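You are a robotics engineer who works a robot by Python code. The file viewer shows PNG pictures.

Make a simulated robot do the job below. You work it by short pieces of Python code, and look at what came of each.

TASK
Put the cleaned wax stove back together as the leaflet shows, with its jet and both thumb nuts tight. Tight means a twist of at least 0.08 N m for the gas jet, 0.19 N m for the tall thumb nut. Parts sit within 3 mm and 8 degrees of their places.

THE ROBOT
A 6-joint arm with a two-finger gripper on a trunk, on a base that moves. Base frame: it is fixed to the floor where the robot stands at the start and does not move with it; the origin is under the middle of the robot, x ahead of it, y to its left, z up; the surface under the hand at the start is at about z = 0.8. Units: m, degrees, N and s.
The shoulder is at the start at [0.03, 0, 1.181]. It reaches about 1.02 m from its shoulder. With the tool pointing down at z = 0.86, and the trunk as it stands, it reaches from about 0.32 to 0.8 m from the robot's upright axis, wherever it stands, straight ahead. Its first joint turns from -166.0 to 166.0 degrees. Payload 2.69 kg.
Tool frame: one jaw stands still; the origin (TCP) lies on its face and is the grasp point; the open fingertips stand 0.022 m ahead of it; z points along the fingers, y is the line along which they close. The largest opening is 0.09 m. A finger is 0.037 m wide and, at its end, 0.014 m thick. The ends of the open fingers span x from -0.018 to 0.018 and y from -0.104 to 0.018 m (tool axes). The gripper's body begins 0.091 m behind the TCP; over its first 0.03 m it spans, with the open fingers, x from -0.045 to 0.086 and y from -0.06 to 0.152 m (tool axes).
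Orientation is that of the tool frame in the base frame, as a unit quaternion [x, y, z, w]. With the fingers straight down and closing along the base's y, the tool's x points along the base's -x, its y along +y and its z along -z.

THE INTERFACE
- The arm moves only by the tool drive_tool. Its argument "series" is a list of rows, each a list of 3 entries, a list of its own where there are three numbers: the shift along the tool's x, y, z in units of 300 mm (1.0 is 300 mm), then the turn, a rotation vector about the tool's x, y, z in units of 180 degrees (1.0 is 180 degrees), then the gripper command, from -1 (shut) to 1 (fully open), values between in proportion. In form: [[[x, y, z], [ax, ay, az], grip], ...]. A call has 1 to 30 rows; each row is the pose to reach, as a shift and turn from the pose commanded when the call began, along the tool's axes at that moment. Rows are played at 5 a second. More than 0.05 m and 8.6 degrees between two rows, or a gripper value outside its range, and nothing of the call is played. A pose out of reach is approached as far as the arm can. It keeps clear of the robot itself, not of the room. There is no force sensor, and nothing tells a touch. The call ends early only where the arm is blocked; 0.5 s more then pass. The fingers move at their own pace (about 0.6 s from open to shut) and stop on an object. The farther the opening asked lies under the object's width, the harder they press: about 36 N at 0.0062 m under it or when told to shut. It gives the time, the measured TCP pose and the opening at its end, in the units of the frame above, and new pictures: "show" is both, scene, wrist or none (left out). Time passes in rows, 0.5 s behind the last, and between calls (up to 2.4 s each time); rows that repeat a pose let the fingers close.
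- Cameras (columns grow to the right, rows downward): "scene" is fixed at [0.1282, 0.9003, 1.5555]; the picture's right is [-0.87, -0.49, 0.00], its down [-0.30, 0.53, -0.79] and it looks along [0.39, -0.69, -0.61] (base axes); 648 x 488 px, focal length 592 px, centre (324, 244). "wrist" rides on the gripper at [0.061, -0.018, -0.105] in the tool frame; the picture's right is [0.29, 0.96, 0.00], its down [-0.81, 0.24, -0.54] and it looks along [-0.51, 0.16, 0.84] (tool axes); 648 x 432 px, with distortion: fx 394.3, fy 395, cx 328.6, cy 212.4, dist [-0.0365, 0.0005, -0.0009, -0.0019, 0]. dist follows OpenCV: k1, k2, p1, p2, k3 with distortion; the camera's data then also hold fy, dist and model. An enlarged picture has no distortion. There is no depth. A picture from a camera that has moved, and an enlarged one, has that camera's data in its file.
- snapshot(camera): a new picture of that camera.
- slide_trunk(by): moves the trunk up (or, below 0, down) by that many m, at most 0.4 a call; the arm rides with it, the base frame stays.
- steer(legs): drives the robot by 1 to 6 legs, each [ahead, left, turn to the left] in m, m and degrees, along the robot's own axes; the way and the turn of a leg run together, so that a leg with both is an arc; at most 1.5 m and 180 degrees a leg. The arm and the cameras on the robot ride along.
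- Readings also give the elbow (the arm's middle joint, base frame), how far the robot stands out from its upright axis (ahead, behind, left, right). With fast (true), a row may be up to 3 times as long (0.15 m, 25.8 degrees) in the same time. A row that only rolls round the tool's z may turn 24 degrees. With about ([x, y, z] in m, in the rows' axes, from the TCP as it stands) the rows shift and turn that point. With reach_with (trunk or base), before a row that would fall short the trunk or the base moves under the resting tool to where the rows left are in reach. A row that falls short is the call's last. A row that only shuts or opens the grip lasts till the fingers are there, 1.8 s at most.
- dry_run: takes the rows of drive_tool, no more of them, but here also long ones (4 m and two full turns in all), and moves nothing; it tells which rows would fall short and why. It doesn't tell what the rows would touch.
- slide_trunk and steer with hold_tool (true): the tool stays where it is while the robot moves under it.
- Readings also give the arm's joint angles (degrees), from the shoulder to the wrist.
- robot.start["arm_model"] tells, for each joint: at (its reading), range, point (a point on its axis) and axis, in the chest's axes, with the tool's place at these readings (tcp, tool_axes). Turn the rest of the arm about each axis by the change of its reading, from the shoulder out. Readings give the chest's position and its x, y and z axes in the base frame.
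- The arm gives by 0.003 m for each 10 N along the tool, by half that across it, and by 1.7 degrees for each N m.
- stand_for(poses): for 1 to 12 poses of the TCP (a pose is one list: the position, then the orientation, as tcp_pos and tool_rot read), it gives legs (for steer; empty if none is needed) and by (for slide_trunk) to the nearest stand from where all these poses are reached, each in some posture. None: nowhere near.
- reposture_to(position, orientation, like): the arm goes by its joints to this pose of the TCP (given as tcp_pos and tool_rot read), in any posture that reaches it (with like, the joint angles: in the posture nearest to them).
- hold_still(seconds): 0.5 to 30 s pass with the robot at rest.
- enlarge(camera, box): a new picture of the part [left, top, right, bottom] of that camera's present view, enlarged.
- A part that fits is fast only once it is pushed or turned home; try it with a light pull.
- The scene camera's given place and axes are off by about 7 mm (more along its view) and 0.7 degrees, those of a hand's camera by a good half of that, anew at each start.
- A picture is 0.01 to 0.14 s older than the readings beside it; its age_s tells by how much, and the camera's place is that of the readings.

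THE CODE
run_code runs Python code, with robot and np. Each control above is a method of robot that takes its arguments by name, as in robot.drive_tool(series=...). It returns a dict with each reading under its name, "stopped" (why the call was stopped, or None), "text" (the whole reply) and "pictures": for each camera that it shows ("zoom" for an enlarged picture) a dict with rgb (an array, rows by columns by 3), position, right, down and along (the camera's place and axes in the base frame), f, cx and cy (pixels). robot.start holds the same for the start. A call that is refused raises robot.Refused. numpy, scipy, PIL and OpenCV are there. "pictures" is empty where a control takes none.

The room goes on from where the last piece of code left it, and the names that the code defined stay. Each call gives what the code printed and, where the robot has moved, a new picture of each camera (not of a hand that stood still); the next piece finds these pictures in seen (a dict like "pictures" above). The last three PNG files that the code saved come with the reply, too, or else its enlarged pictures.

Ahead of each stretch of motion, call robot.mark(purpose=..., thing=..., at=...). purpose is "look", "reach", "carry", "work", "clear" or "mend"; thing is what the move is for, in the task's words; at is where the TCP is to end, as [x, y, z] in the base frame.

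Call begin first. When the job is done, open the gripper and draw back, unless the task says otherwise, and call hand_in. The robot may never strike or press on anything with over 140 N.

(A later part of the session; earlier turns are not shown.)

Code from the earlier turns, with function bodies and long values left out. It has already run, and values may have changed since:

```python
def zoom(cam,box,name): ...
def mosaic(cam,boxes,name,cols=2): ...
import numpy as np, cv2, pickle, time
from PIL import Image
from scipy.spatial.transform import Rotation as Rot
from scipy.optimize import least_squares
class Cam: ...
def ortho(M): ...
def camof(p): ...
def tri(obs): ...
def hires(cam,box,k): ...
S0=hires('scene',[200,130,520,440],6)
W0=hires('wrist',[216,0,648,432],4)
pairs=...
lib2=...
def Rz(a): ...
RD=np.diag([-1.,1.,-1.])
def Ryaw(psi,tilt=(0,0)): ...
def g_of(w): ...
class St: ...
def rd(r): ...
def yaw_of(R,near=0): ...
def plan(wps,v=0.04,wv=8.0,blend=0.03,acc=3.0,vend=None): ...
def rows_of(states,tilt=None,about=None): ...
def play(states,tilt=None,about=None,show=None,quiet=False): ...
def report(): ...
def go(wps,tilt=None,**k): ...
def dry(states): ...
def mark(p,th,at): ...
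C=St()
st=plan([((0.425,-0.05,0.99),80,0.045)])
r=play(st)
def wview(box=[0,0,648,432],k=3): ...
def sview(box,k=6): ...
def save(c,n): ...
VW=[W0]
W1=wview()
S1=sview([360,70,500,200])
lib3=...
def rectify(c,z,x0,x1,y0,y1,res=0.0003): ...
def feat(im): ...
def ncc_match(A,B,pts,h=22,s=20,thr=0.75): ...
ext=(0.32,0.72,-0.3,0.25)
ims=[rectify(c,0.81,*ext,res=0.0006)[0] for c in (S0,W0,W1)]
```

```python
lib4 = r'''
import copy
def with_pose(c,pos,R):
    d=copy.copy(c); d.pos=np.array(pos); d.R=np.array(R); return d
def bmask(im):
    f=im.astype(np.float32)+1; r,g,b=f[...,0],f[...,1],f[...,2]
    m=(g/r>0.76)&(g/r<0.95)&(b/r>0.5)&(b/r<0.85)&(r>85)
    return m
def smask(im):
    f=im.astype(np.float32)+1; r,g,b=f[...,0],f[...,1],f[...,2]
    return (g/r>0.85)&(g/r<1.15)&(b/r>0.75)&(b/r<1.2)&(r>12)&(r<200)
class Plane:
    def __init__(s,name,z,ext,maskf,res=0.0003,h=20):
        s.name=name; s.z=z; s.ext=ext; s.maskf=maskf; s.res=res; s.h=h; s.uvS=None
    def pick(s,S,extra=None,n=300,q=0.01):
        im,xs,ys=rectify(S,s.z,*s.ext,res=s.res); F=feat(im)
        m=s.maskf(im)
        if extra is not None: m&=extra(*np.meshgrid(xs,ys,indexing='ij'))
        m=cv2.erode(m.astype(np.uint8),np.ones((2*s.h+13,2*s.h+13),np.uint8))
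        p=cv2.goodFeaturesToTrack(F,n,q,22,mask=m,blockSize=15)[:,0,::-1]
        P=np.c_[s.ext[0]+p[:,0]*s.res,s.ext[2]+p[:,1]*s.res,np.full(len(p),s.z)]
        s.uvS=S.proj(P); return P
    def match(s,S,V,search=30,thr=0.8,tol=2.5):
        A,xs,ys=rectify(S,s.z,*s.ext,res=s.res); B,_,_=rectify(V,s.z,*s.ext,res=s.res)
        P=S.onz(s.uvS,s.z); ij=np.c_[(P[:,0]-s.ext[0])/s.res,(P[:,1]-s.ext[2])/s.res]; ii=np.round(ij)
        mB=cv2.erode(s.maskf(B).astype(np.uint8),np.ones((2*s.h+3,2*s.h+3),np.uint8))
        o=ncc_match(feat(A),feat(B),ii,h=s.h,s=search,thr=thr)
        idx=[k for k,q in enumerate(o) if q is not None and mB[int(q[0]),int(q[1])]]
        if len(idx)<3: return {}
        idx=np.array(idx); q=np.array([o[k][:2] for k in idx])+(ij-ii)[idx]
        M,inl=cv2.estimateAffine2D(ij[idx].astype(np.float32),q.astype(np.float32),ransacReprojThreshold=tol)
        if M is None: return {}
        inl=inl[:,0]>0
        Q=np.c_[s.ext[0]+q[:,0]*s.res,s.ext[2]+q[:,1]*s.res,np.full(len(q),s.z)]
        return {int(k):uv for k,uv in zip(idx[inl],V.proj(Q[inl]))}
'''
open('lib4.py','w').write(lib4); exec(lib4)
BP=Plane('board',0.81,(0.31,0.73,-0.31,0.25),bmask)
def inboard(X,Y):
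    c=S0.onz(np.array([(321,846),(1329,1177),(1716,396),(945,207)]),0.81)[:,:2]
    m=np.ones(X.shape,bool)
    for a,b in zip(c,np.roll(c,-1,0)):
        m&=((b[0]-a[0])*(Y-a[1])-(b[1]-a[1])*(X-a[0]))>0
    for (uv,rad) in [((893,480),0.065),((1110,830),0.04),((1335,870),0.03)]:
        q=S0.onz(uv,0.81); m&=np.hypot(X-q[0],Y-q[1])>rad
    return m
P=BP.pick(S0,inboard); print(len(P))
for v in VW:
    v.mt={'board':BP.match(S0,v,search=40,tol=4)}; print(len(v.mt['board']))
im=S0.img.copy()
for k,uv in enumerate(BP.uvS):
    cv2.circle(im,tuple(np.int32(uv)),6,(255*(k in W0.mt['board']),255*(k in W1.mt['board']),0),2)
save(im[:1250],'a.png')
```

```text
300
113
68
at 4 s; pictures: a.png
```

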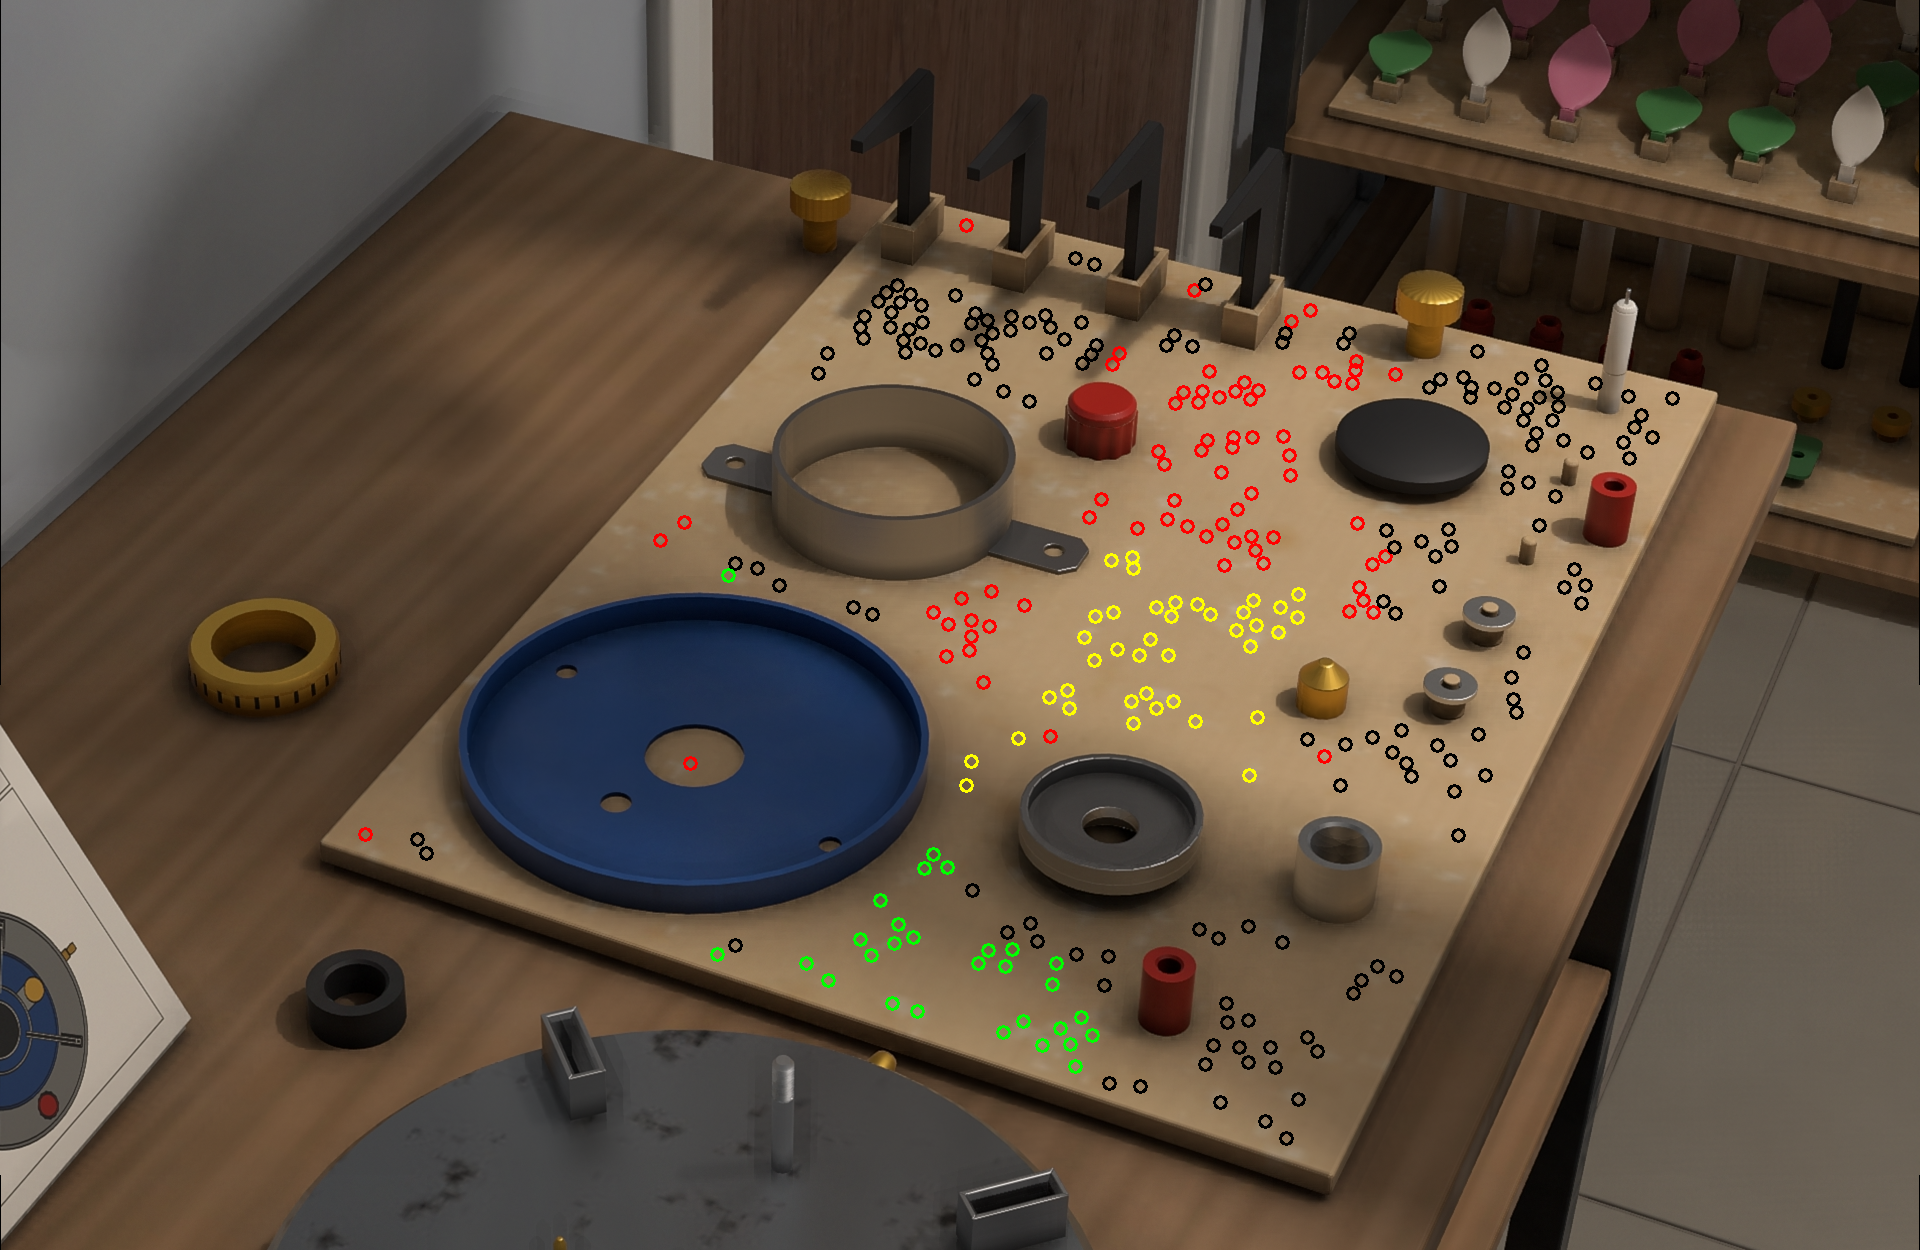

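```python
lib5 = r'''
from scipy.sparse import lil_matrix
MN=np.array([0.061,-0.018,-0.105])
def rv(x): return Rot.from_rotvec(x).as_matrix()
def lg(R): return Rot.from_matrix(R).as_rotvec()
def nominal_R():
    return ortho(sum(v.m['R'].T@v.R0 for v in VW))
def prep(v):
    if not hasattr(v,'R0'): v.R0=v.R.copy(); v.pos0=v.pos.copy()
    if not hasattr(v,'mt'): v.mt={}
    if not hasattr(v,'pts'): v.pts={}
def tool_obs(v):
    Rg=v.R0@K.RN.T
    return (v.m['p'],v.m['R']),(v.pos0-Rg@MN,Rg),(v.cmd[0],Ryaw(v.cmd[1],v.cmd[2]))
def set_scene(c):
    c.pos=K.Sp.copy(); c.R=K.SR.copy(); return c
def ba(views,verbose=True,sp=(0.0008,0.0008,0.0012),sr=(0.12,0.08,0.3)):
    for v in views: prep(v)
    K.RN=nominal_R()
    names=[n for n in K.spts if any(n in v.pts for v in views)]
    pl=list(K.planes)
    nv=len(views)
    def unpack(x):
        Sp=S0.pos0+x[0:3]; SR=rv(x[3:6])@S0.R0
        mp=MN+x[6:9]; mR=rv(x[9:12])@K.RN
        off=x[12:15]; z=dict(zip(pl,x[15:15+len(pl)])); o=15+len(pl)
        T=[(views[i].m['p']+x[o+6*i:o+6*i+3], rv(x[o+6*i+3:o+6*i+6])@views[i].m['R']) for i in range(nv)]
        o+=6*nv
        return Sp,SR,mp,mR,off,z,T,dict(zip(names,x[o:].reshape(-1,3)))
    def res(x,parts=False):
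        Sp,SR,mp,mR,off,z,T,FP=unpack(x); S=with_pose(S0,Sp,SR)
        r=[x[0:3]/0.007,x[3:6]/np.radians(0.6),x[6:9]/0.003,x[9:12]/np.radians(0.4),off/0.0015]; im=[]
        L={n:S.onz(K.planes[n].uvS,z[n]) for n in pl}
        for v,(p,R) in zip(views,T):
            ob=tool_obs(v)
            for k,(po,Ro) in enumerate(ob):
                w=getattr(v,'wt',1.0)
                r.append(w*(p-po-(off if k==2 else 0))/sp[k]); r.append(w*lg(R@Ro.T)/np.radians(sr[k]))
            c=with_pose(v,p+R@mp,R@mR); e=[]
            for n,mt in v.mt.items():
                if not mt: continue
                P=L[n][list(mt)]; d=np.linalg.norm(P-c.pos,axis=1)[:,None]
                e.append(((c.proj(P)-np.array(list(mt.values())))*d/c.f/0.00025).ravel())
            for n,uv in v.pts.items():
                if n in FP: e.append((c.proj(FP[n])-uv)*np.linalg.norm(FP[n]-c.pos)/c.f/0.0002)
            e=np.concatenate(e) if e else np.zeros(0); im.append(e); r.append(e/np.sqrt(np.sqrt(1+e**2/2)))
        for n in names: r.append((S.proj(FP[n])-K.spts[n])/0.8)
        for (p,R,loc,uv,sg) in K.extra(views,T): r.append((S.proj(p+R@loc)-uv)/sg)
        return im if parts else np.concatenate(r)
    x0=np.r_[K.Sp-S0.pos0,lg(K.SR@S0.R0.T),K.mp-MN,lg(K.mR@K.RN.T),K.off,[K.planes[n].z for n in pl]]
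    for v in views:
        p,R=getattr(v,'T',(v.m['p'],v.m['R'])); x0=np.r_[x0,p-v.m['p'],lg(R@v.m['R'].T)]
    for n in names: x0=np.r_[x0,tri([(S0,K.spts[n])]+[(v,v.pts[n]) for v in views if n in v.pts])[0]]
    s=least_squares(res,x0,x_scale=1e-3,method='lm')
    K.Sp,K.SR,K.mp,K.mR,K.off,z,T,K.FP=unpack(s.x); set_scene(S0)
    for n in pl: K.planes[n].z=z[n]
    sd=np.sqrt(np.diag(np.linalg.pinv(s.jac.T@s.jac)))
    for v,t,e in zip(views,T,res(s.x,True)):
        v.T=t; v.pos=t[0]+t[1]@K.mp; v.R=t[1]@K.mR
        if verbose:
            ob=tool_obs(v)
            print('n%3d rms %.2f'%(len(e)//2,0.25*np.sqrt(np.mean(e**2)) if len(e) else 0),'yaw %4.0f'%v.cmd[1],*[((t[0]-o[0])*1000).round(1) for o in ob],*[np.degrees(lg(t[1]@o[1].T)).round(2) for o in ob[1:]])
    print('scene d',(s.x[:3]*1000).round(1),np.degrees(s.x[3:6]).round(2),'sd',(sd[:3]*1000).round(1),np.degrees(sd[3:6]).round(2))
    print('mount',(K.mp*1000).round(2),np.degrees(s.x[9:12]).round(2),'sd',(sd[6:9]*1000).round(2),np.degrees(sd[9:12]).round(2),'off',(K.off*1000).round(2))
    print('planes',{n:round(z[n],4) for n in pl},(sd[15:15+len(pl)]*1000).round(2))
'''
open('lib5.py','w').write(lib5); exec(lib5)
K=St(); prep(S0); [prep(v) for v in VW]
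K.Sp=S0.pos.copy(); K.SR=S0.R.copy(); K.RN=nominal_R(); K.mp=MN.copy(); K.mR=K.RN.copy(); K.off=np.zeros(3)
K.planes={'board':BP}; K.extra=lambda views,T:[]
K.spts={k:np.array(a,float) for k,(a,b) in pairs.items() if k in('jet tip','shield hole near','shield hole far','tray centre','tray h far','tray h near','tray ign','table corner')}
W0.pts={k:np.array(pairs[k][1],float) for k in K.spts}
K.spts.update({'w1':np.array((1451.5,680.)),'w2':np.array((1490.5,608.))})
W1.pts={'jet tip':np.array((1021,357.)),'shield hole near':np.array((514.5,117.5)),'tray h near':np.array((591,771.)),'w1':np.array((1197.5,292.5)),'w2':np.array((1234,74.5))}
ba(VW)
for v in VW: v.mt={'board':BP.match(S0,v,search=8,tol=2)}
ba(VW); print(K.FP)
```

```text
n121 rms 0.14 yaw    0 [-0.8 -0.7  0.8] [ 0.6  0.8 -0.3] [-0.8 -0.7  0.8] [0.01 0.02 0.02] [-0.02  0.06 -0.05]
n 73 rms 0.12 yaw   80 [-0.5  0.5 -0.2] [ 0.9 -0.5 -0.6] [-1.3  0.   2.3] [ 0.03 -0.   -0.02] [-0.15 -0.14  0.12]
scene d [-0.8 -6.5 -2.2] [-0.25 -0.02 -0.32] sd [4.7 5.  3.2] [0.02 0.03 0.24]
mount [  60.88  -20.99 -105.43] [-0.03  0.04 -0.1 ] sd [0.81 0.81 2.77] [0.06 0.06 0.24] off [-0.8  -0.25  1.18]
planes {'board': np.float64(0.818)} [3.32]
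n118 rms 0.11 yaw    0 [-0.8 -0.7  0.8] [ 0.6  0.8 -0.3] [-0.8 -0.7  0.8] [0.   0.02 0.02] [-0.03  0.06 -0.05]
n 84 rms 0.12 yaw   80 [-0.5  0.5 -0.2] [ 0.9 -0.5 -0.6] [-1.3  0.   2.3] [ 0.03  0.   -0.02] [-0.15 -0.14  0.12]
scene d [-0.8 -6.4 -1.7] [-0.24 -0.01 -0.32] sd [4.7 5.  3.2] [0.02 0.02 0.24]
mount [  60.91  -21.09 -105.34] [-0.04  0.03 -0.1 ] sd [0.8  0.8  2.77] [0.06 0.06 0.24] off [-0.8  -0.25  1.18]
planes {'board': np.float64(0.8179)} [3.31]
{'jet tip': array([ 0.4148, -0.0254,  0.836 ]), 'shield hole near': array([ 0.5303, -0.0597,  0.8197]), 'shield hole far': array([ 0.6561, -0.0526,  0.8195]), 'tray centre': array([0.5839, 0.1038, 0.8197]), 'tray h far': array([0.6445, 0.0855, 0.8197]), 'tray h near': array([0.5238, 0.1218, 0.8197]), 'tray ign': array([0.5942, 0.1372, 0.8197]), 'table corner': array([ 0.8841, -0.26  ,  0.8062]), 'w1': array([ 0.3769, -0.0433,  0.8303]), 'w2': array([ 0.3792, -0.0881,  0.8305])}
at 4 s; pictures: none, as the robot has not moved
```

```python
def toolcam(v): return with_pose(v,K.mp,K.mR)
tc=toolcam(W0)
def on_plane(c,uv,ax,val):
    d=c.ray(uv); return c.pos+d*(val-c.pos[ax])/d[ax]
for n,uv in {'near tip':(548,597),'near root':(625,1170),'far root':(440,1545),'far tip':(440,890),'body tip':(571,579)}.items():
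    print(n,on_plane(tc,uv,1,0.0)*1000,on_plane(tc,uv,1,0.001)*1000,on_plane(tc,uv,2,0.022)*1000)
def crop(c,uv,half,scale,marks=[]):
    u,v=int(uv[0]),int(uv[1]); hx,hy=(half,half) if np.isscalar(half) else half
    M=np.array([[scale,0,-(u-hx)*scale+0.5*scale-0.5],[0,scale,-(v-hy)*scale+0.5*scale-0.5]],float)
    im=cv2.warpAffine(c.img,M,(int(2*hx*scale),int(2*hy*scale)),flags=cv2.INTER_CUBIC)
    d=copy.copy(c); d.img=im; d.f=c.f*scale; d.cx=(c.cx-(u-hx))*scale; d.cy=(c.cy-(v-hy))*scale
    return d
def draw(c,curves,col=(0,255,0),img=None,th=1):
    im=c.img.copy() if img is None else img
    for P in curves:
        uv=c.proj(np.atleast_2d(P))-0.5
        if len(uv)==1: cv2.drawMarker(im,tuple(np.int32(np.round(uv[0]))),col,cv2.MARKER_CROSS,9,1)
        else: cv2.polylines(im,[np.int32(np.round(uv*16))],False,col,th,cv2.LINE_AA,4)
    return im
def gam(im,g=0.6): return (255*(im/255.)**g).astype(np.uint8)
set_scene(S1)
p,R=W1.T
box=np.array([[0.0185,0,-0.03],[0.0185,0,0.022],[-0.0185,0,0.022],[-0.0185,0,-0.03]])
c=crop(S1,(370,480),(200,200),3); c.img=gam(c.img)
a=draw(c,[p+box@R.T,p+(box+[0,-0.045,0])@R.T])
c=crop(toolcam(W1),(800,700),(600,600),1); c.img=gam(c.img)
b=draw(c,[box,box+[0,-0.045,0]])
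save(a,'a.png'); save(b,'b.png')
```

```text
near tip [17.6834  0.      5.1199] [15.6335  1.     10.3577] [11.0772  3.2227 22.    ]
near root [ 17.5319   0.     -55.7611] [ 15.4749   1.     -53.4101] [-50.5073  33.0758  22.    ]
far root [-10.021    0.     -55.7116] [-13.3846   1.     -53.3583] [-121.0926   33.0218   22.    ]
far tip [-10.6659   0.       6.0118] [-14.0601   1.      11.2919] [-20.9434   3.028   22.    ]
body tip [21.7457  0.     -0.7389] [19.8885  1.      4.2212] [13.2313  4.5844 22.    ]
at 4 s; pictures: a.png, b.png
```

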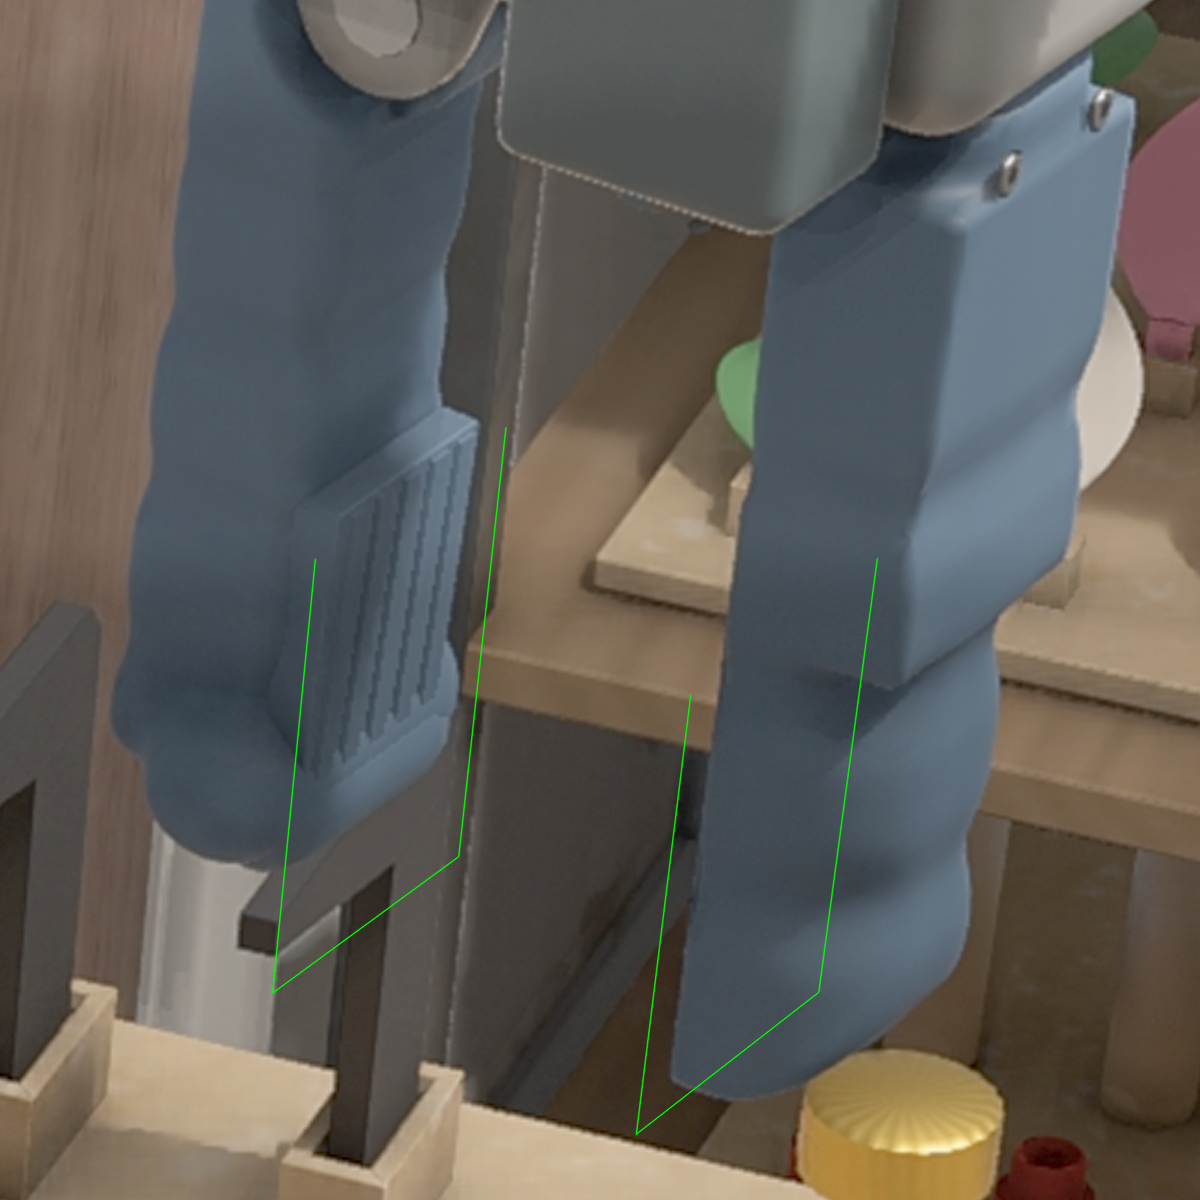

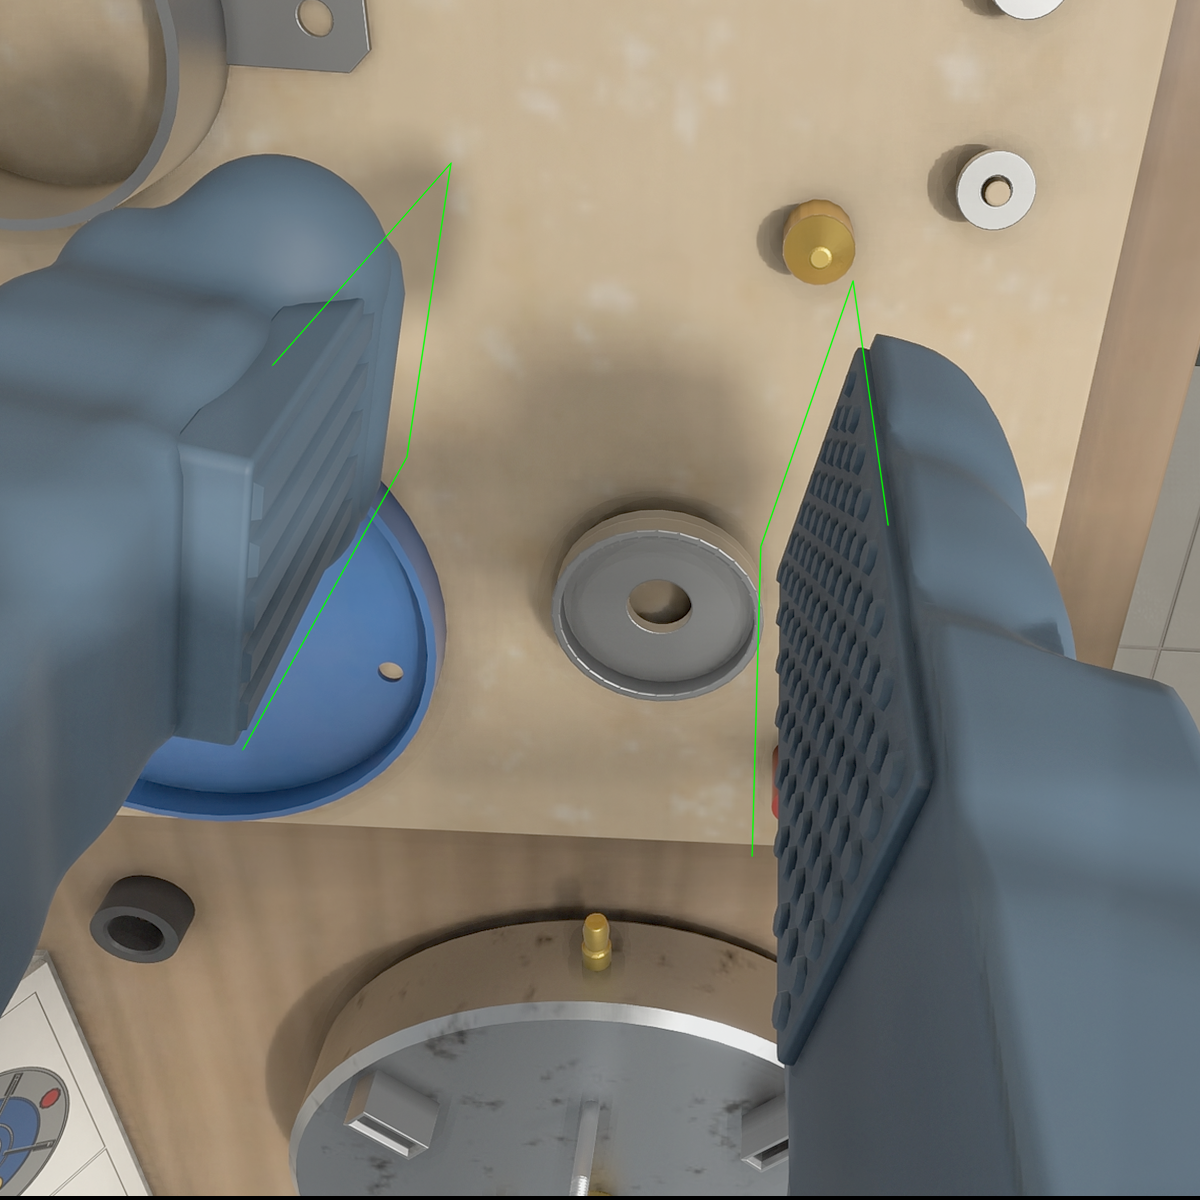

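```python
lib6 = r'''
from scipy.ndimage import map_coordinates
def circ(c,r,a0=0,a1=360,n=48,R=None):
    a=np.radians(np.linspace(a0,a1,n)); P=np.c_[r*np.cos(a),r*np.sin(a),0*a]
    return np.asarray(c)+(P if R is None else P@R.T)
def azim(cam,c): return np.degrees(np.arctan2(cam.pos[1]-c[1],cam.pos[0]-c[0]))
def arc(cam,c,r,kind='full',n=40,half=85):
    a=azim(cam,c)
    if kind=='full': return circ(c,r,a-180,a+180,n)
    if kind=='front': return circ(c,r,a-half,a+half,n//2)
    if kind=='back': return circ(c,r,a+180-half,a+180+half,n//2)
    return circ(c,r,a+kind[0],a+kind[1],n//2)
def sides(cam,xy,r,z0,z1,n=10,which=(1,-1)):
    a=np.radians(azim(cam,xy)); d=np.hypot(cam.pos[0]-xy[0],cam.pos[1]-xy[1]); b=np.arccos(min(r/d,1))
    return [np.c_[np.full(n,xy[0]+r*np.cos(a+s*b)),np.full(n,xy[1]+r*np.sin(a+s*b)),np.linspace(z0,z1,n)] for s in which]
def seg(a,b,n=10,m=0.1): return np.asarray(a)+np.linspace(m,1-m,n)[:,None]*(np.asarray(b)-np.asarray(a))
def _prepimg(c):
    if getattr(c,'_src',None) is not c.img:
        c._g=cv2.GaussianBlur(np.sqrt(c.img.astype(np.float32))*16,(0,0),0.9); c._src=c.img
    return c._g
def edge_search(c,uv,nr,w):
    g=_prepimg(c); t=np.arange(-w-1,w+1.01,0.25); tg=np.c_[-nr[:,1],nr[:,0]]
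    prof=0
    for o in (-1.5,0,1.5):
        X=uv[:,None,0]+nr[:,None,0]*t+o*tg[:,None,0]-0.5; Y=uv[:,None,1]+nr[:,None,1]*t+o*tg[:,None,1]-0.5
        prof=prof+cv2.remap(g,X.astype(np.float32),Y.astype(np.float32),cv2.INTER_CUBIC,borderMode=cv2.BORDER_REPLICATE)/3
    d=np.linalg.norm(prof[:,4:]-prof[:,:-4],axis=2); tt=t[2:-2]
    k=np.argmax(d*np.exp(-0.5*(tt/w)**2),1); s=d[np.arange(len(k)),k]
    ok=(s>2.0)&(k>0)&(k<len(tt)-1)&(uv[:,0]>3)&(uv[:,1]>3)&(uv[:,0]<g.shape[1]-3)&(uv[:,1]<g.shape[0]-3)
    if getattr(c,'occ',None) is not None:
        ii=np.clip(uv.astype(int),0,[g.shape[1]-1,g.shape[0]-1]); ok&=~c.occ[ii[:,1],ii[:,0]]
    return tt[k],ok,s
def fit(model,p0,free,cams,wins=(8,5,3,2),prior=None,verbose=True):
    p=dict(p0)
    for w in wins:
        data=[]
        for c in cams:
            for k,P in enumerate(model(p,c)):
                uv=c.proj(P); tg=np.gradient(uv,axis=0); tg/=np.linalg.norm(tg,axis=1,keepdims=True)+1e-9; nr=np.c_[tg[:,1],-tg[:,0]]
                t,ok,s=edge_search(c,uv,nr,w); data.append((uv+nr*t[:,None],nr,ok*np.sqrt(np.clip(s/8,0,1))))
        def res(x):
            q=dict(p); q.update(zip(free,x)); out=[]; i=0
            for c in cams:
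                for P in model(q,c):
                    e,nr,wt=data[i]; i+=1; out.append(((c.proj(P)-e)*nr).sum(1)*wt)
            if prior: out.append(np.array([(q[k]-v[0])/v[1] for k,v in prior.items()])*0.7)
            return np.concatenate(out)
        s=least_squares(res,[p[k] for k in free],loss='cauchy',f_scale=max(0.7,w/4),x_scale='jac',diff_step=None)
        p.update(zip(free,s.x))
    if verbose:
        sd=np.sqrt(np.diag(np.linalg.pinv(s.jac.T@s.jac)))*0.7
        print(' '.join('%s=%.2f(%.2f)'%(k,p[k]*(1 if k[0]=='a' else 1000),d*(1 if k[0]=='a' else 1000)) for k,d in zip(free,sd)),'| med px %.2f'%np.median(np.abs(s.fun[s.fun!=0])))
    return p
def overlay(model,p,cams,size=480,pad=1.3,g=0.7):
    ims=[]
    for c in cams:
        cu=model(p,c); uv=c.proj(np.concatenate(cu)); lo,hi=uv.min(0),uv.max(0); half=int(max(hi-lo)/2*pad+8)
        d=crop(c,(lo+hi)/2,half,size/(2*half)); d.img=gam(d.img,g); im=d.img.copy()
        for P in cu:
            for q in d.proj(P)-0.5: cv2.circle(im,tuple(np.int32(np.round(q*16))),18,(0,255,0),-1,cv2.LINE_AA,4)
        ims.append(cv2.resize(im,(size,size)))
    return ims
def sheet(ims,name,cols=4):
    h=max(i.shape[0] for i in ims); w=max(i.shape[1] for i in ims); cols=min(cols,len(ims)); rows=(len(ims)+cols-1)//cols
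    M=np.zeros((rows*h,cols*w,3),np.uint8)
    for k,i in enumerate(ims): M[(k//cols)*h:(k//cols)*h+i.shape[0],(k%cols)*w:(k%cols)*w+i.shape[1]]=i
    if max(M.shape)>1990: s=1990/max(M.shape); M=cv2.resize(M,None,fx=s,fy=s,interpolation=cv2.INTER_AREA)
    Image.fromarray(M).save(name)
def m_cyl(p,c):
    xy=(p['x'],p['y']); z0=p['z']; z1=z0+p['h']
    cu=[arc(c,(*xy,z1),p['r']),arc(c,(*xy,z0),p['r'],'front',half=70)]+sides(c,xy,p['r'],z0+0.1*p['h'],z1-0.1*p['h'])
    if 'ri' in p: cu.append(arc(c,(*xy,z1),p['ri']))
    return cu
def m_jet(p,c):
    xy=(p['x'],p['y']); z0=p['z']
    return [arc(c,(*xy,z0+p['h']),p['r'],'front'),arc(c,(*xy,z0),p['r'],'front',half=70),arc(c,(*xy,z0+p['H']),p['rt'],'back')]+sides(c,xy,p['r'],z0+0.001,z0+p['h']-0.001)
'''
open('lib6.py','w').write(lib6); exec(lib6)
zb=BP.z; PT={}
PT['jet']=fit(m_jet,dict(x=0.4148,y=-0.0254,z=zb,r=0.008,h=0.012,H=0.018,rt=0.0022),['x','y','r','h','H','rt'],[S0,W0,W1])
ims=overlay(m_jet,PT['jet'],[S0,W0,W1])
def init(uv,z): q=S0.onz(uv,z); return dict(x=q[0],y=q[1],z=z)
PT['sp1']=fit(m_cyl,dict(init((1165,1018),zb),r=0.0075,h=0.021,ri=0.0037),['x','y','r','h','ri'],[S0]); ims+=overlay(m_cyl,PT['sp1'],[S0])
PT['sp2']=fit(m_cyl,dict(init((1606,533),zb),r=0.0075,h=0.021,ri=0.0037),['x','y','r','h','ri'],[S0]); ims+=overlay(m_cyl,PT['sp2'],[S0])
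PT['tube']=fit(m_cyl,dict(init((1335,894),zb),r=0.0125,h=0.022,ri=0.0095),['x','y','r','h','ri'],[S0]); ims+=overlay(m_cyl,PT['tube'],[S0])
PT['collar']=fit(m_cyl,dict(init((357,1016),zb-0.008),r=0.015,h=0.013,ri=0.01),['x','y','z','r','h','ri'],[S0,W1]); ims+=overlay(m_cyl,PT['collar'],[S0,W1])
sheet(ims,'a.png')
```

```text
x=414.95(0.02) y=-25.07(0.03) r=8.36(0.02) h=12.47(0.10) H=18.12(0.11) rt=2.07(0.06) | med px 0.23
x=398.58(0.05) y=142.54(0.09) r=7.85(0.04) h=21.46(0.12) ri=3.39(0.06) | med px 0.31
x=362.81(0.05) y=-167.52(0.13) r=7.87(0.05) h=21.47(0.12) ri=3.25(0.08) | med px 0.28
x=374.54(0.07) y=65.36(0.12) r=12.71(0.06) h=23.57(0.13) ri=11.47(0.09) | med px 0.56
x=617.15(0.06) y=253.67(0.06) z=809.87(0.10) r=14.85(0.04) h=13.61(0.11) ri=9.18(0.07) | med px 0.38
at 4 s; pictures: a.png
```

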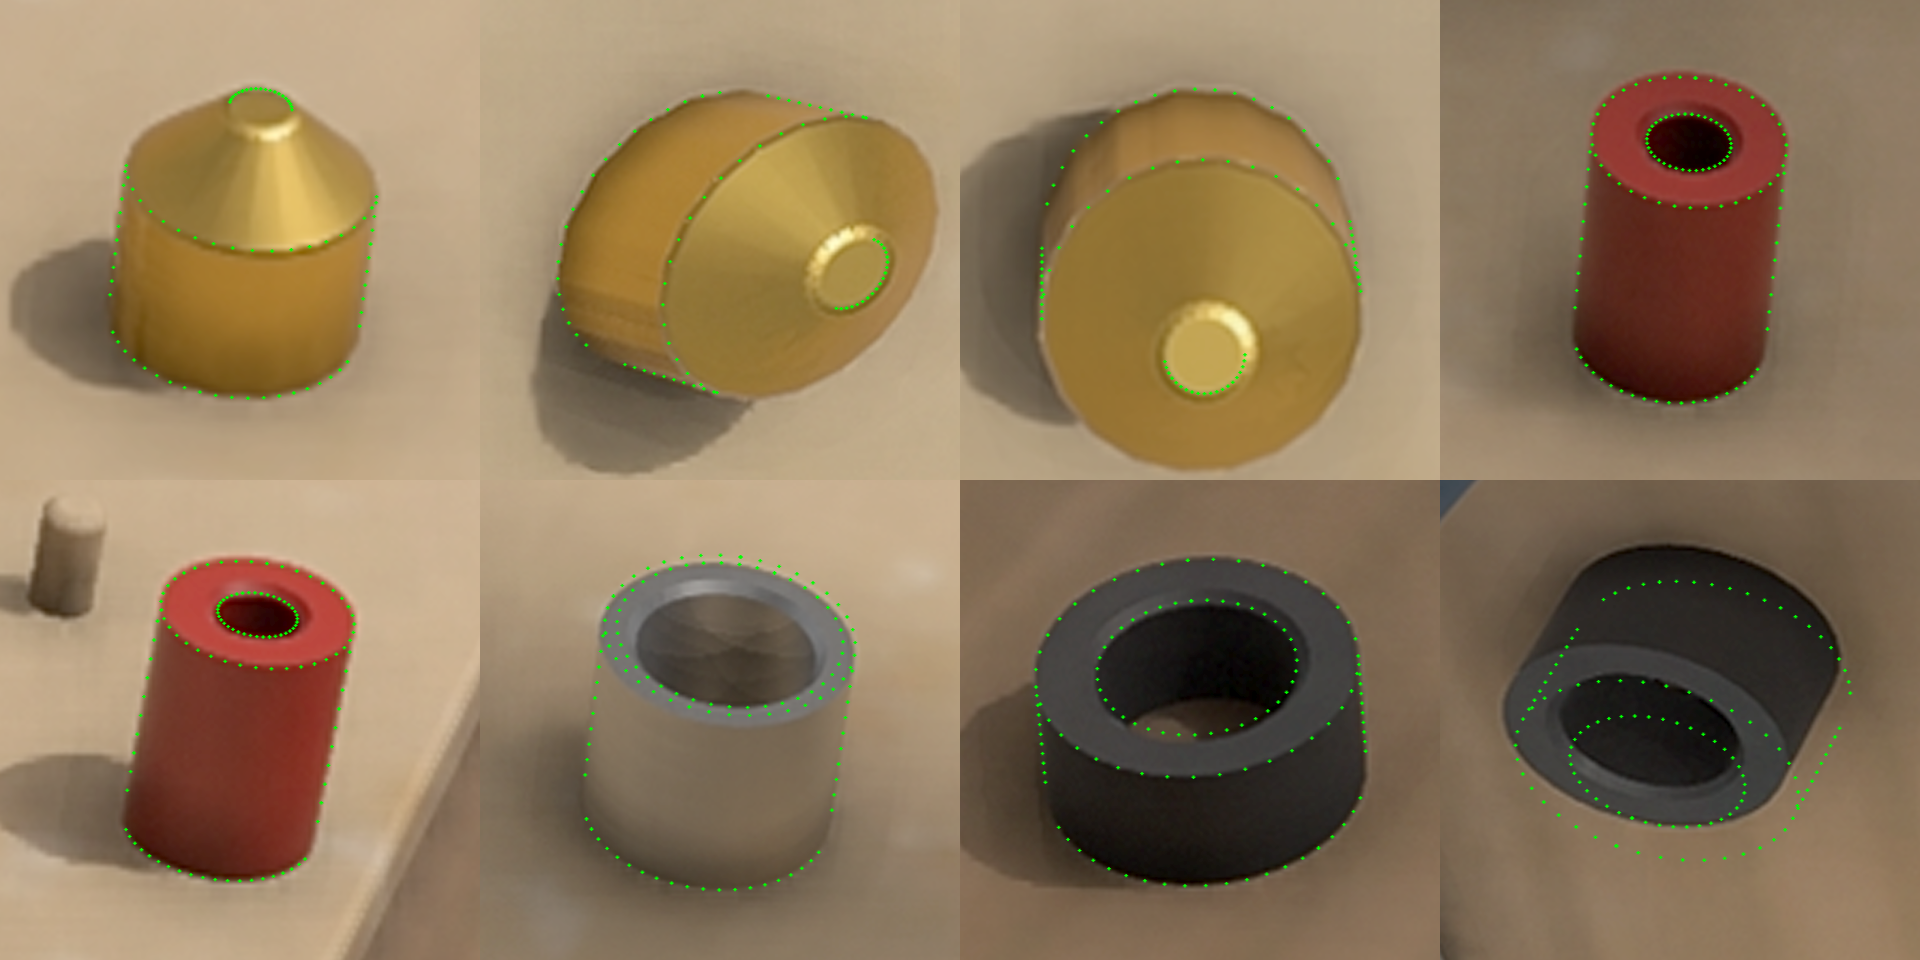

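```python
lib5=lib5.replace("x[6:9]/0.003,","(x[6:9]-[0,0,0.0057])/[0.004,0.004,0.0003],"); open('lib5.py','w').write(lib5); exec(lib5)
ba(VW); zb=BP.z; print(K.FP['table corner'])
K.spts['collar']=np.array((356.,981)); W1.pts['collar']=np.array((334.,1031))
K.spts['sockA']=np.array((576.,1009)); 
print(tri([(S0,K.spts['collar']),(W1,W1.pts['collar'])]))
print('stud1 base',tri([(S0,(783,1168)),(W1,(790,1204))]))
print('stud1 top',tri([(S0,(783,1061)),(W1,(779,1300))]))
ims=[crop(S0,(680,1310),60,4).img,crop(S0,(560,1260),60,4).img,crop(S0,(783,1115),80,3).img,crop(S0,(562,1440),80,3).img,crop(S0,(1012,1430),60,4).img,crop(S0,(1010,1215),80,3).img,crop(S0,(800,1575),80,3).img,crop(W1,(590,1210),80,3).img]
sheet([gam(i,0.7) for i in ims],'a.png')
```

```text
n118 rms 0.11 yaw    0 [-0.8 -0.7  0.9] [ 0.7  0.8 -0.2] [-0.8 -0.7  0.9] [0.01 0.02 0.02] [-0.03  0.06 -0.05]
n 84 rms 0.12 yaw   80 [-0.5  0.5 -0.3] [ 0.9 -0.5 -0.7] [-1.3  0.   2.2] [ 0.03  0.   -0.02] [-0.15 -0.14  0.12]
scene d [-0.7 -5.  -7.2] [-0.24 -0.   -0.33] sd [4.7 5.  2. ] [0.02 0.02 0.24]
mount [ 60.8  -21.28 -99.31] [-0.04  0.03 -0.09] sd [0.81 0.81 0.3 ] [0.06 0.06 0.25] off [-0.8  -0.26  1.19]
planes {'board': np.float64(0.8115)} [1.6]
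[ 0.8849 -0.2603  0.7997]
(array([0.62  , 0.2504, 0.8137]), [np.float64(8.979665501195572e-05), np.float64(8.979665501211889e-05)])
stud1 base (array([0.4543, 0.2836, 0.845 ]), [np.float64(0.0004967566452205718), np.float64(0.0004967566452205)])
stud1 top (array([0.4548, 0.2801, 0.8812]), [np.float64(0.001332381559547156), np.float64(0.0013323815595471119)])
at 4 s; pictures: a.png
```

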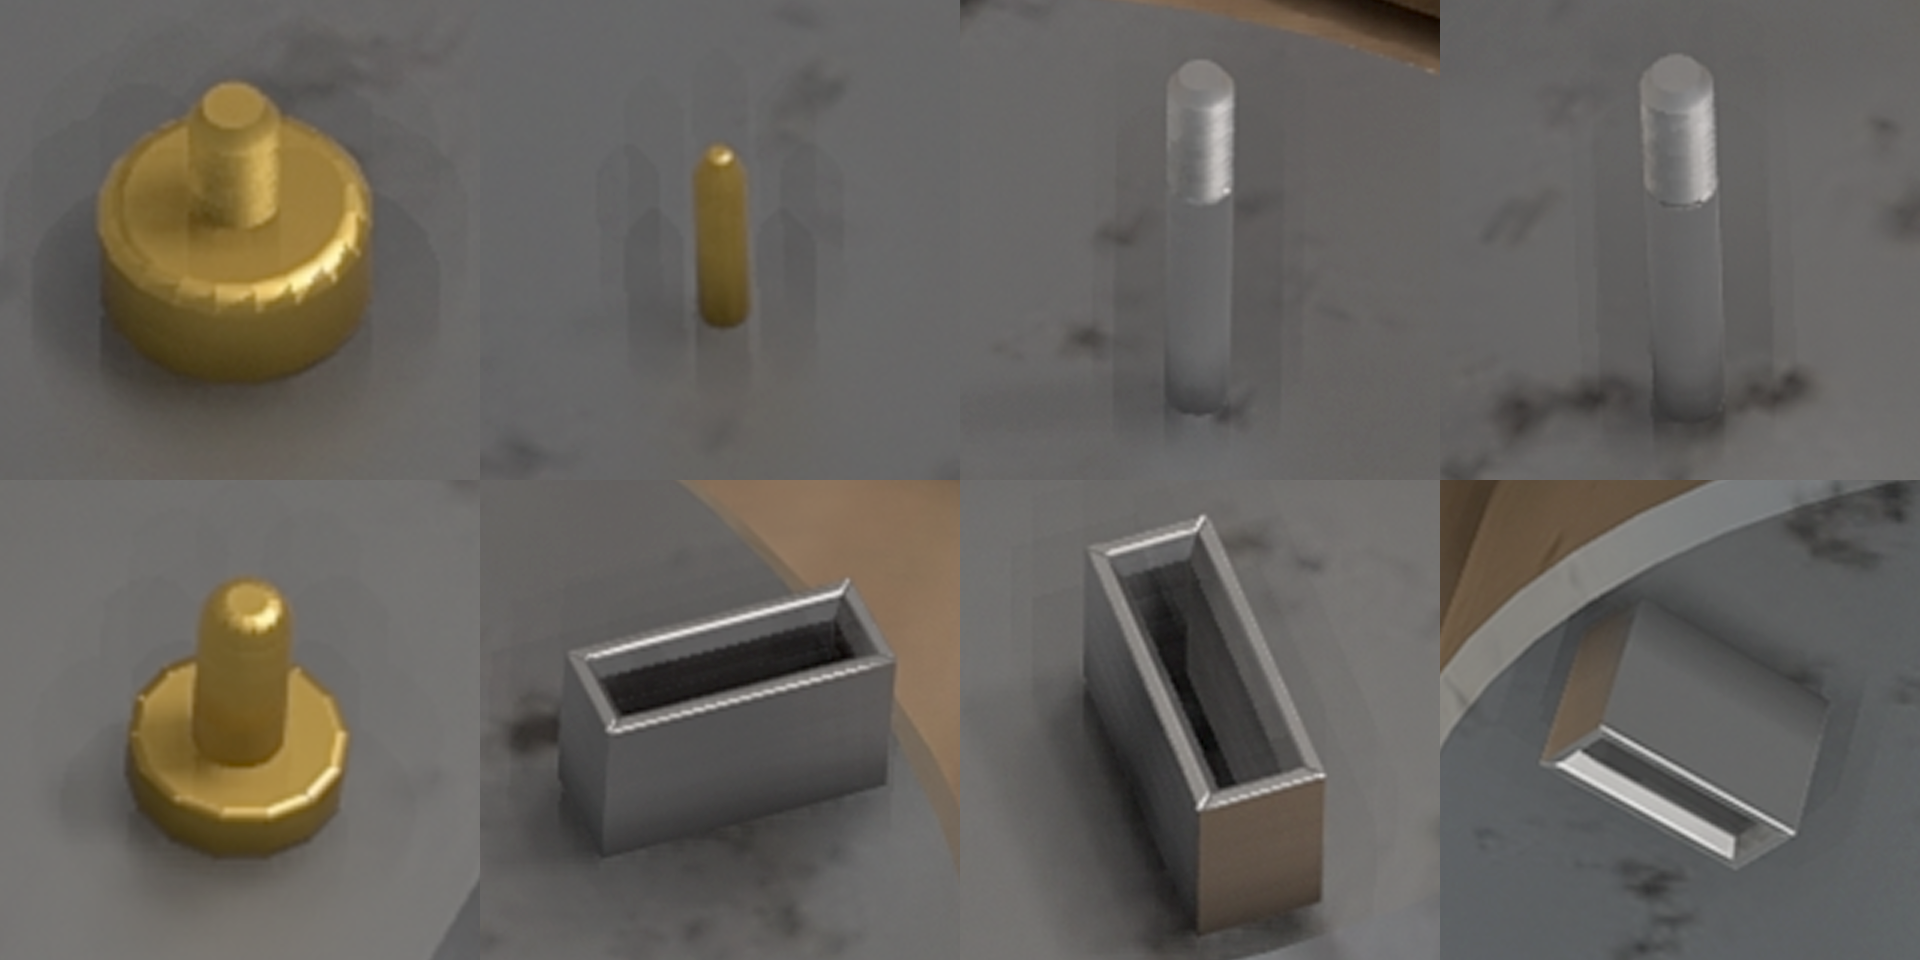

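```python
SP=Plane('stove',0.845,(0.31,0.59,0.20,0.48),smask,h=18)
cS=S0.onz((679,1322),0.845); print(cS)
def install(X,Y):
    m=np.hypot(X-cS[0],Y-cS[1])<0.109
    P=np.stack([X,Y,0*X+0.845],-1); uv=S0.proj(P)
    for (l,t,r,b) in [(535,1000,615,1120),(765,1045,800,1175),(950,1165,1075,1262),(262,1335,392,1440),(755,1500,848,1648),(545,1370,580,1500),(548,1228,572,1286),(640,1265,718,1348),(978,1390,1045,1468)]:
        m&=~((uv[...,0]>l)&(uv[...,0]<r)&(uv[...,1]>t)&(uv[...,1]<b))
    return m
print(len(SP.pick(S0,install,n=120,q=0.004)))
W1.mt['stove']=SP.match(S0,W1,search=15,tol=2,thr=0.75); print(len(W1.mt['stove']))
K.planes['stove']=SP
ba(VW); zb=BP.z; zs=SP.z
def m_post(p,c):
    xy=(p['x'],p['y']); z0=p['z']; z1=z0+p['h']
    return [arc(c,(*xy,z0),p['r'],'front',half=70),arc(c,(*xy,z1),p['rt'],'back',half=60)]+sides(c,xy,p['r'],z0+0.003,z1-0.003)
def m_boss(p,c):
    xy=(p['x'],p['y']); z0=p['z']; z1=z0+p['h']; z2=z0+p['H']
    return [arc(c,(*xy,z0),p['R'],'front',half=70),arc(c,(*xy,z2),p['rt'],'back',half=60),arc(c,(*xy,z1),p['r'],'front',half=60)]+sides(c,xy,p['R'],z0+0.001,z1-0.0015)+sides(c,xy,p['r'],z1+0.001,z2-0.002)
SF={}; ims=[]
SF['boss']=fit(m_boss,dict(init((679,1322),zs),R=0.0082,h=0.008,H=0.016,r=0.0027,rt=0.0018),['x','y','R','h','H','r'],[S0],wins=(4,3,2)); ims+=overlay(m_boss,SF['boss'],[S0])
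SF['valve']=fit(m_boss,dict(init((1011,1444),zs),R=0.0063,h=0.004,H=0.016,r=0.0027,rt=0.0015),['x','y','R','h','H','r'],[S0],wins=(4,3,2)); ims+=overlay(m_boss,SF['valve'],[S0])
SF['pin']=fit(m_post,dict(init((561,1277),zs),h=0.015,r=0.0016,rt=0.0006),['x','y','h','r'],[S0],wins=(4,3,2)); ims+=overlay(m_post,SF['pin'],[S0])
SF['s1']=fit(m_post,dict(init((782.5,1165),zs),h=0.038,r=0.0028,rt=0.0018),['x','y','h','r'],[S0],wins=(4,3,2)); ims+=overlay(m_post,SF['s1'],[S0])
SF['s2']=fit(m_post,dict(init((564.5,1491),zs),h=0.038,r=0.0028,rt=0.0018),['x','y','h','r'],[S0],wins=(4,3,2)); ims+=overlay(m_post,SF['s2'],[S0])
PT['jet']=fit(m_jet,dict(PT['jet'],z=zb),['x','y','r','h','H','rt'],[S0,W0,W1])
sheet(ims,'a.png',3)
b=np.array([SF['boss']['x'],SF['boss']['y']])
for k,v in SF.items(): d=np.array([v['x'],v['y']])-b; print(k,np.hypot(*d)*1000,np.degrees(np.arctan2(d[1],d[0])))
```

```text
[0.4507 0.3465 0.845 ]
72
16
n118 rms 0.11 yaw    0 [-0.8 -0.7  0.9] [ 0.7  0.8 -0.3] [-0.8 -0.7  0.9] [0.01 0.01 0.02] [-0.02  0.05 -0.05]
n101 rms 0.12 yaw   80 [-0.5  0.5 -0.2] [ 0.9 -0.5 -0.6] [-1.3  0.   2.3] [ 0.02 -0.   -0.02] [-0.16 -0.14  0.12]
scene d [-0.7 -4.8 -7. ] [-0.24  0.   -0.33] sd [4.7 5.  2. ] [0.02 0.02 0.24]
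mount [ 60.76 -21.31 -99.31] [-0.04  0.03 -0.1 ] sd [0.81 0.8  0.3 ] [0.06 0.05 0.25] off [-0.8  -0.26  1.19]
planes {'board': np.float64(0.8115), 'stove': np.float64(0.8456)} [1.59 1.46]
x=450.46(0.09) y=347.21(0.15) R=8.30(0.11) h=8.59(0.21) H=17.79(0.19) r=2.81(0.06) | med px 0.28
x=356.59(0.05) y=341.65(0.11) R=6.75(0.07) h=4.05(0.17) H=16.40(0.16) r=2.90(0.04) | med px 0.26
x=485.74(0.06) y=348.72(0.07) h=14.76(0.12) r=1.64(0.04) | med px 0.04
x=454.19(0.07) y=283.68(0.09) h=40.25(0.12) r=2.99(0.05) | med px 0.11
x=447.11(0.07) y=409.92(0.09) h=40.37(0.13) r=2.98(0.05) | med px 0.15
x=415.17(0.02) y=-24.90(0.03) r=8.37(0.02) h=12.50(0.10) H=18.15(0.11) rt=2.07(0.06) | med px 0.24
boss 0.0 0.0
valve 94.03981646196674 -176.60744072720172
pin 35.31266544735086 2.4456557571999014
s1 63.6397082085694 -86.6437940802353
s2 62.79707772081961 93.06051493910853
at 4 s; pictures: a.png
```

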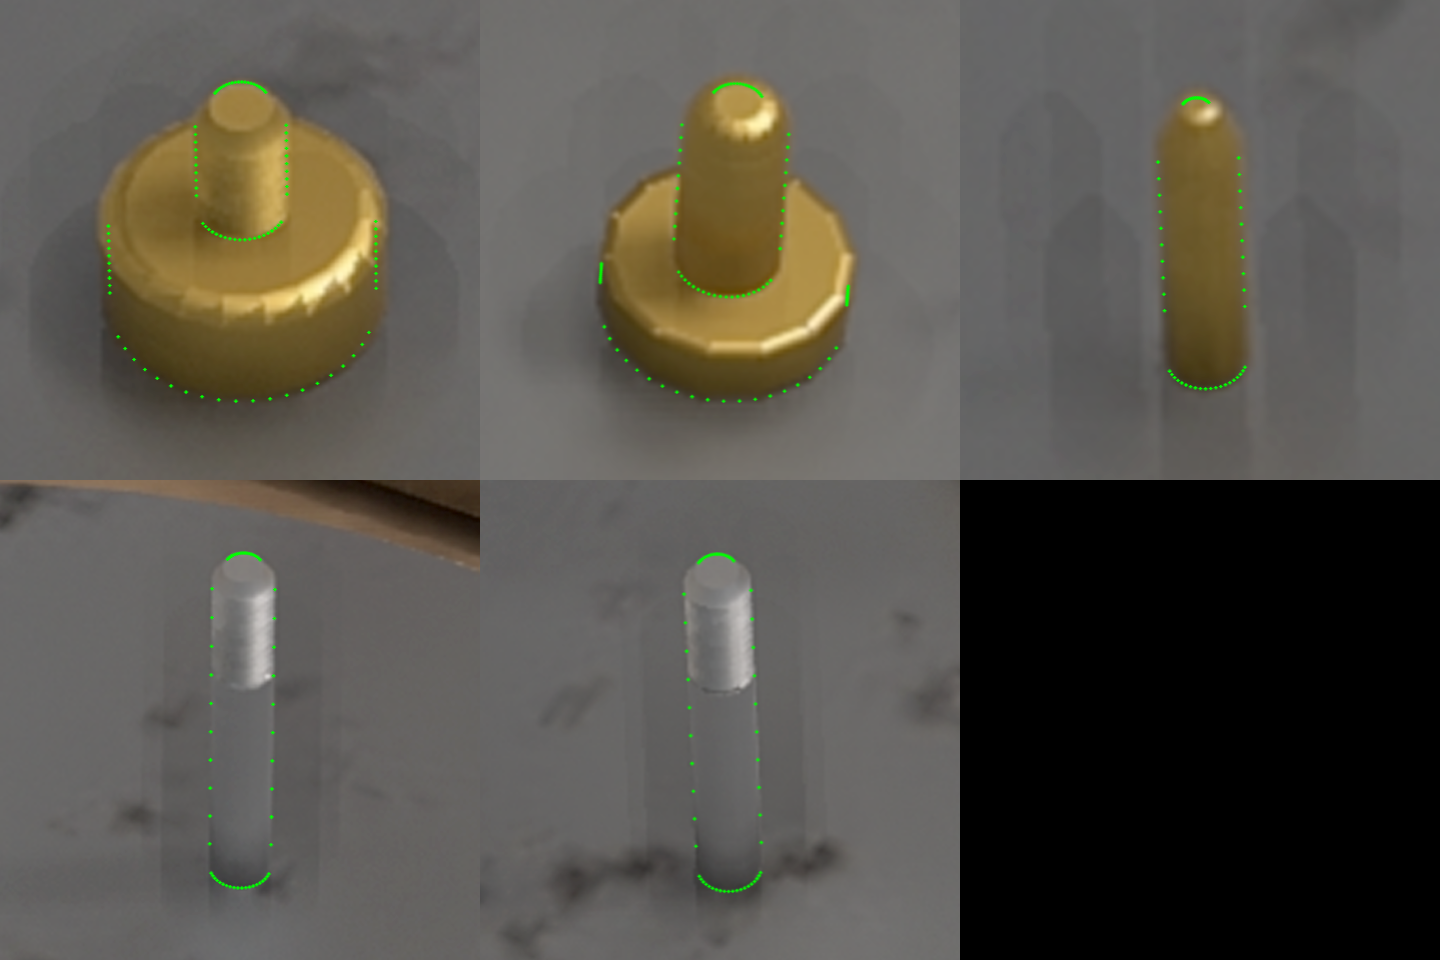

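```python
def xy(p): return np.array([p['x'],p['y']])
def ydir(psi): return Ryaw(psi)[:,1]
def xdir(psi): return Ryaw(psi)[:,0]
jet=np.r_[xy(PT['jet']),zb]
tg=jet+ydir(107)*0.0095+[0,0,0.018+0.02+0.022]
go([(tg-[-0.001,0,0.002],107,0.025)])
W2=wview(); 
def sbox(P,hx=54,hy=40):
    u,v=(S0.proj(P)-[S0.cx,S0.cy])/6+[324,244]; return [int(u-hx),int(v-hy),int(u-hx)+2*hx,int(v-hy)+2*hy]
S2=set_scene(sview(sbox(C.p+[0,0,0.01],54,70)))
save(W2,'a.png'); save(gam(crop(S2,(324,420),(324,420),2).img),'b.png')
```

```text
t 6.0 cmd [ 0.4071 -0.0277  0.8695] yaw 107.0 | meas-cmd mm [-1.48  1.18  1.34] deg [ 0.11  0.34 -0.17] | w 24.6 (cmd 25.0) j7 -111.6 chest z 1.1800
cam in read tool [ 0.062  -0.0172 -0.1056]  in cmd tool [ 0.0609 -0.0165 -0.1066]
at 6 s; pictures: scene, wrist, a.png, b.png
```

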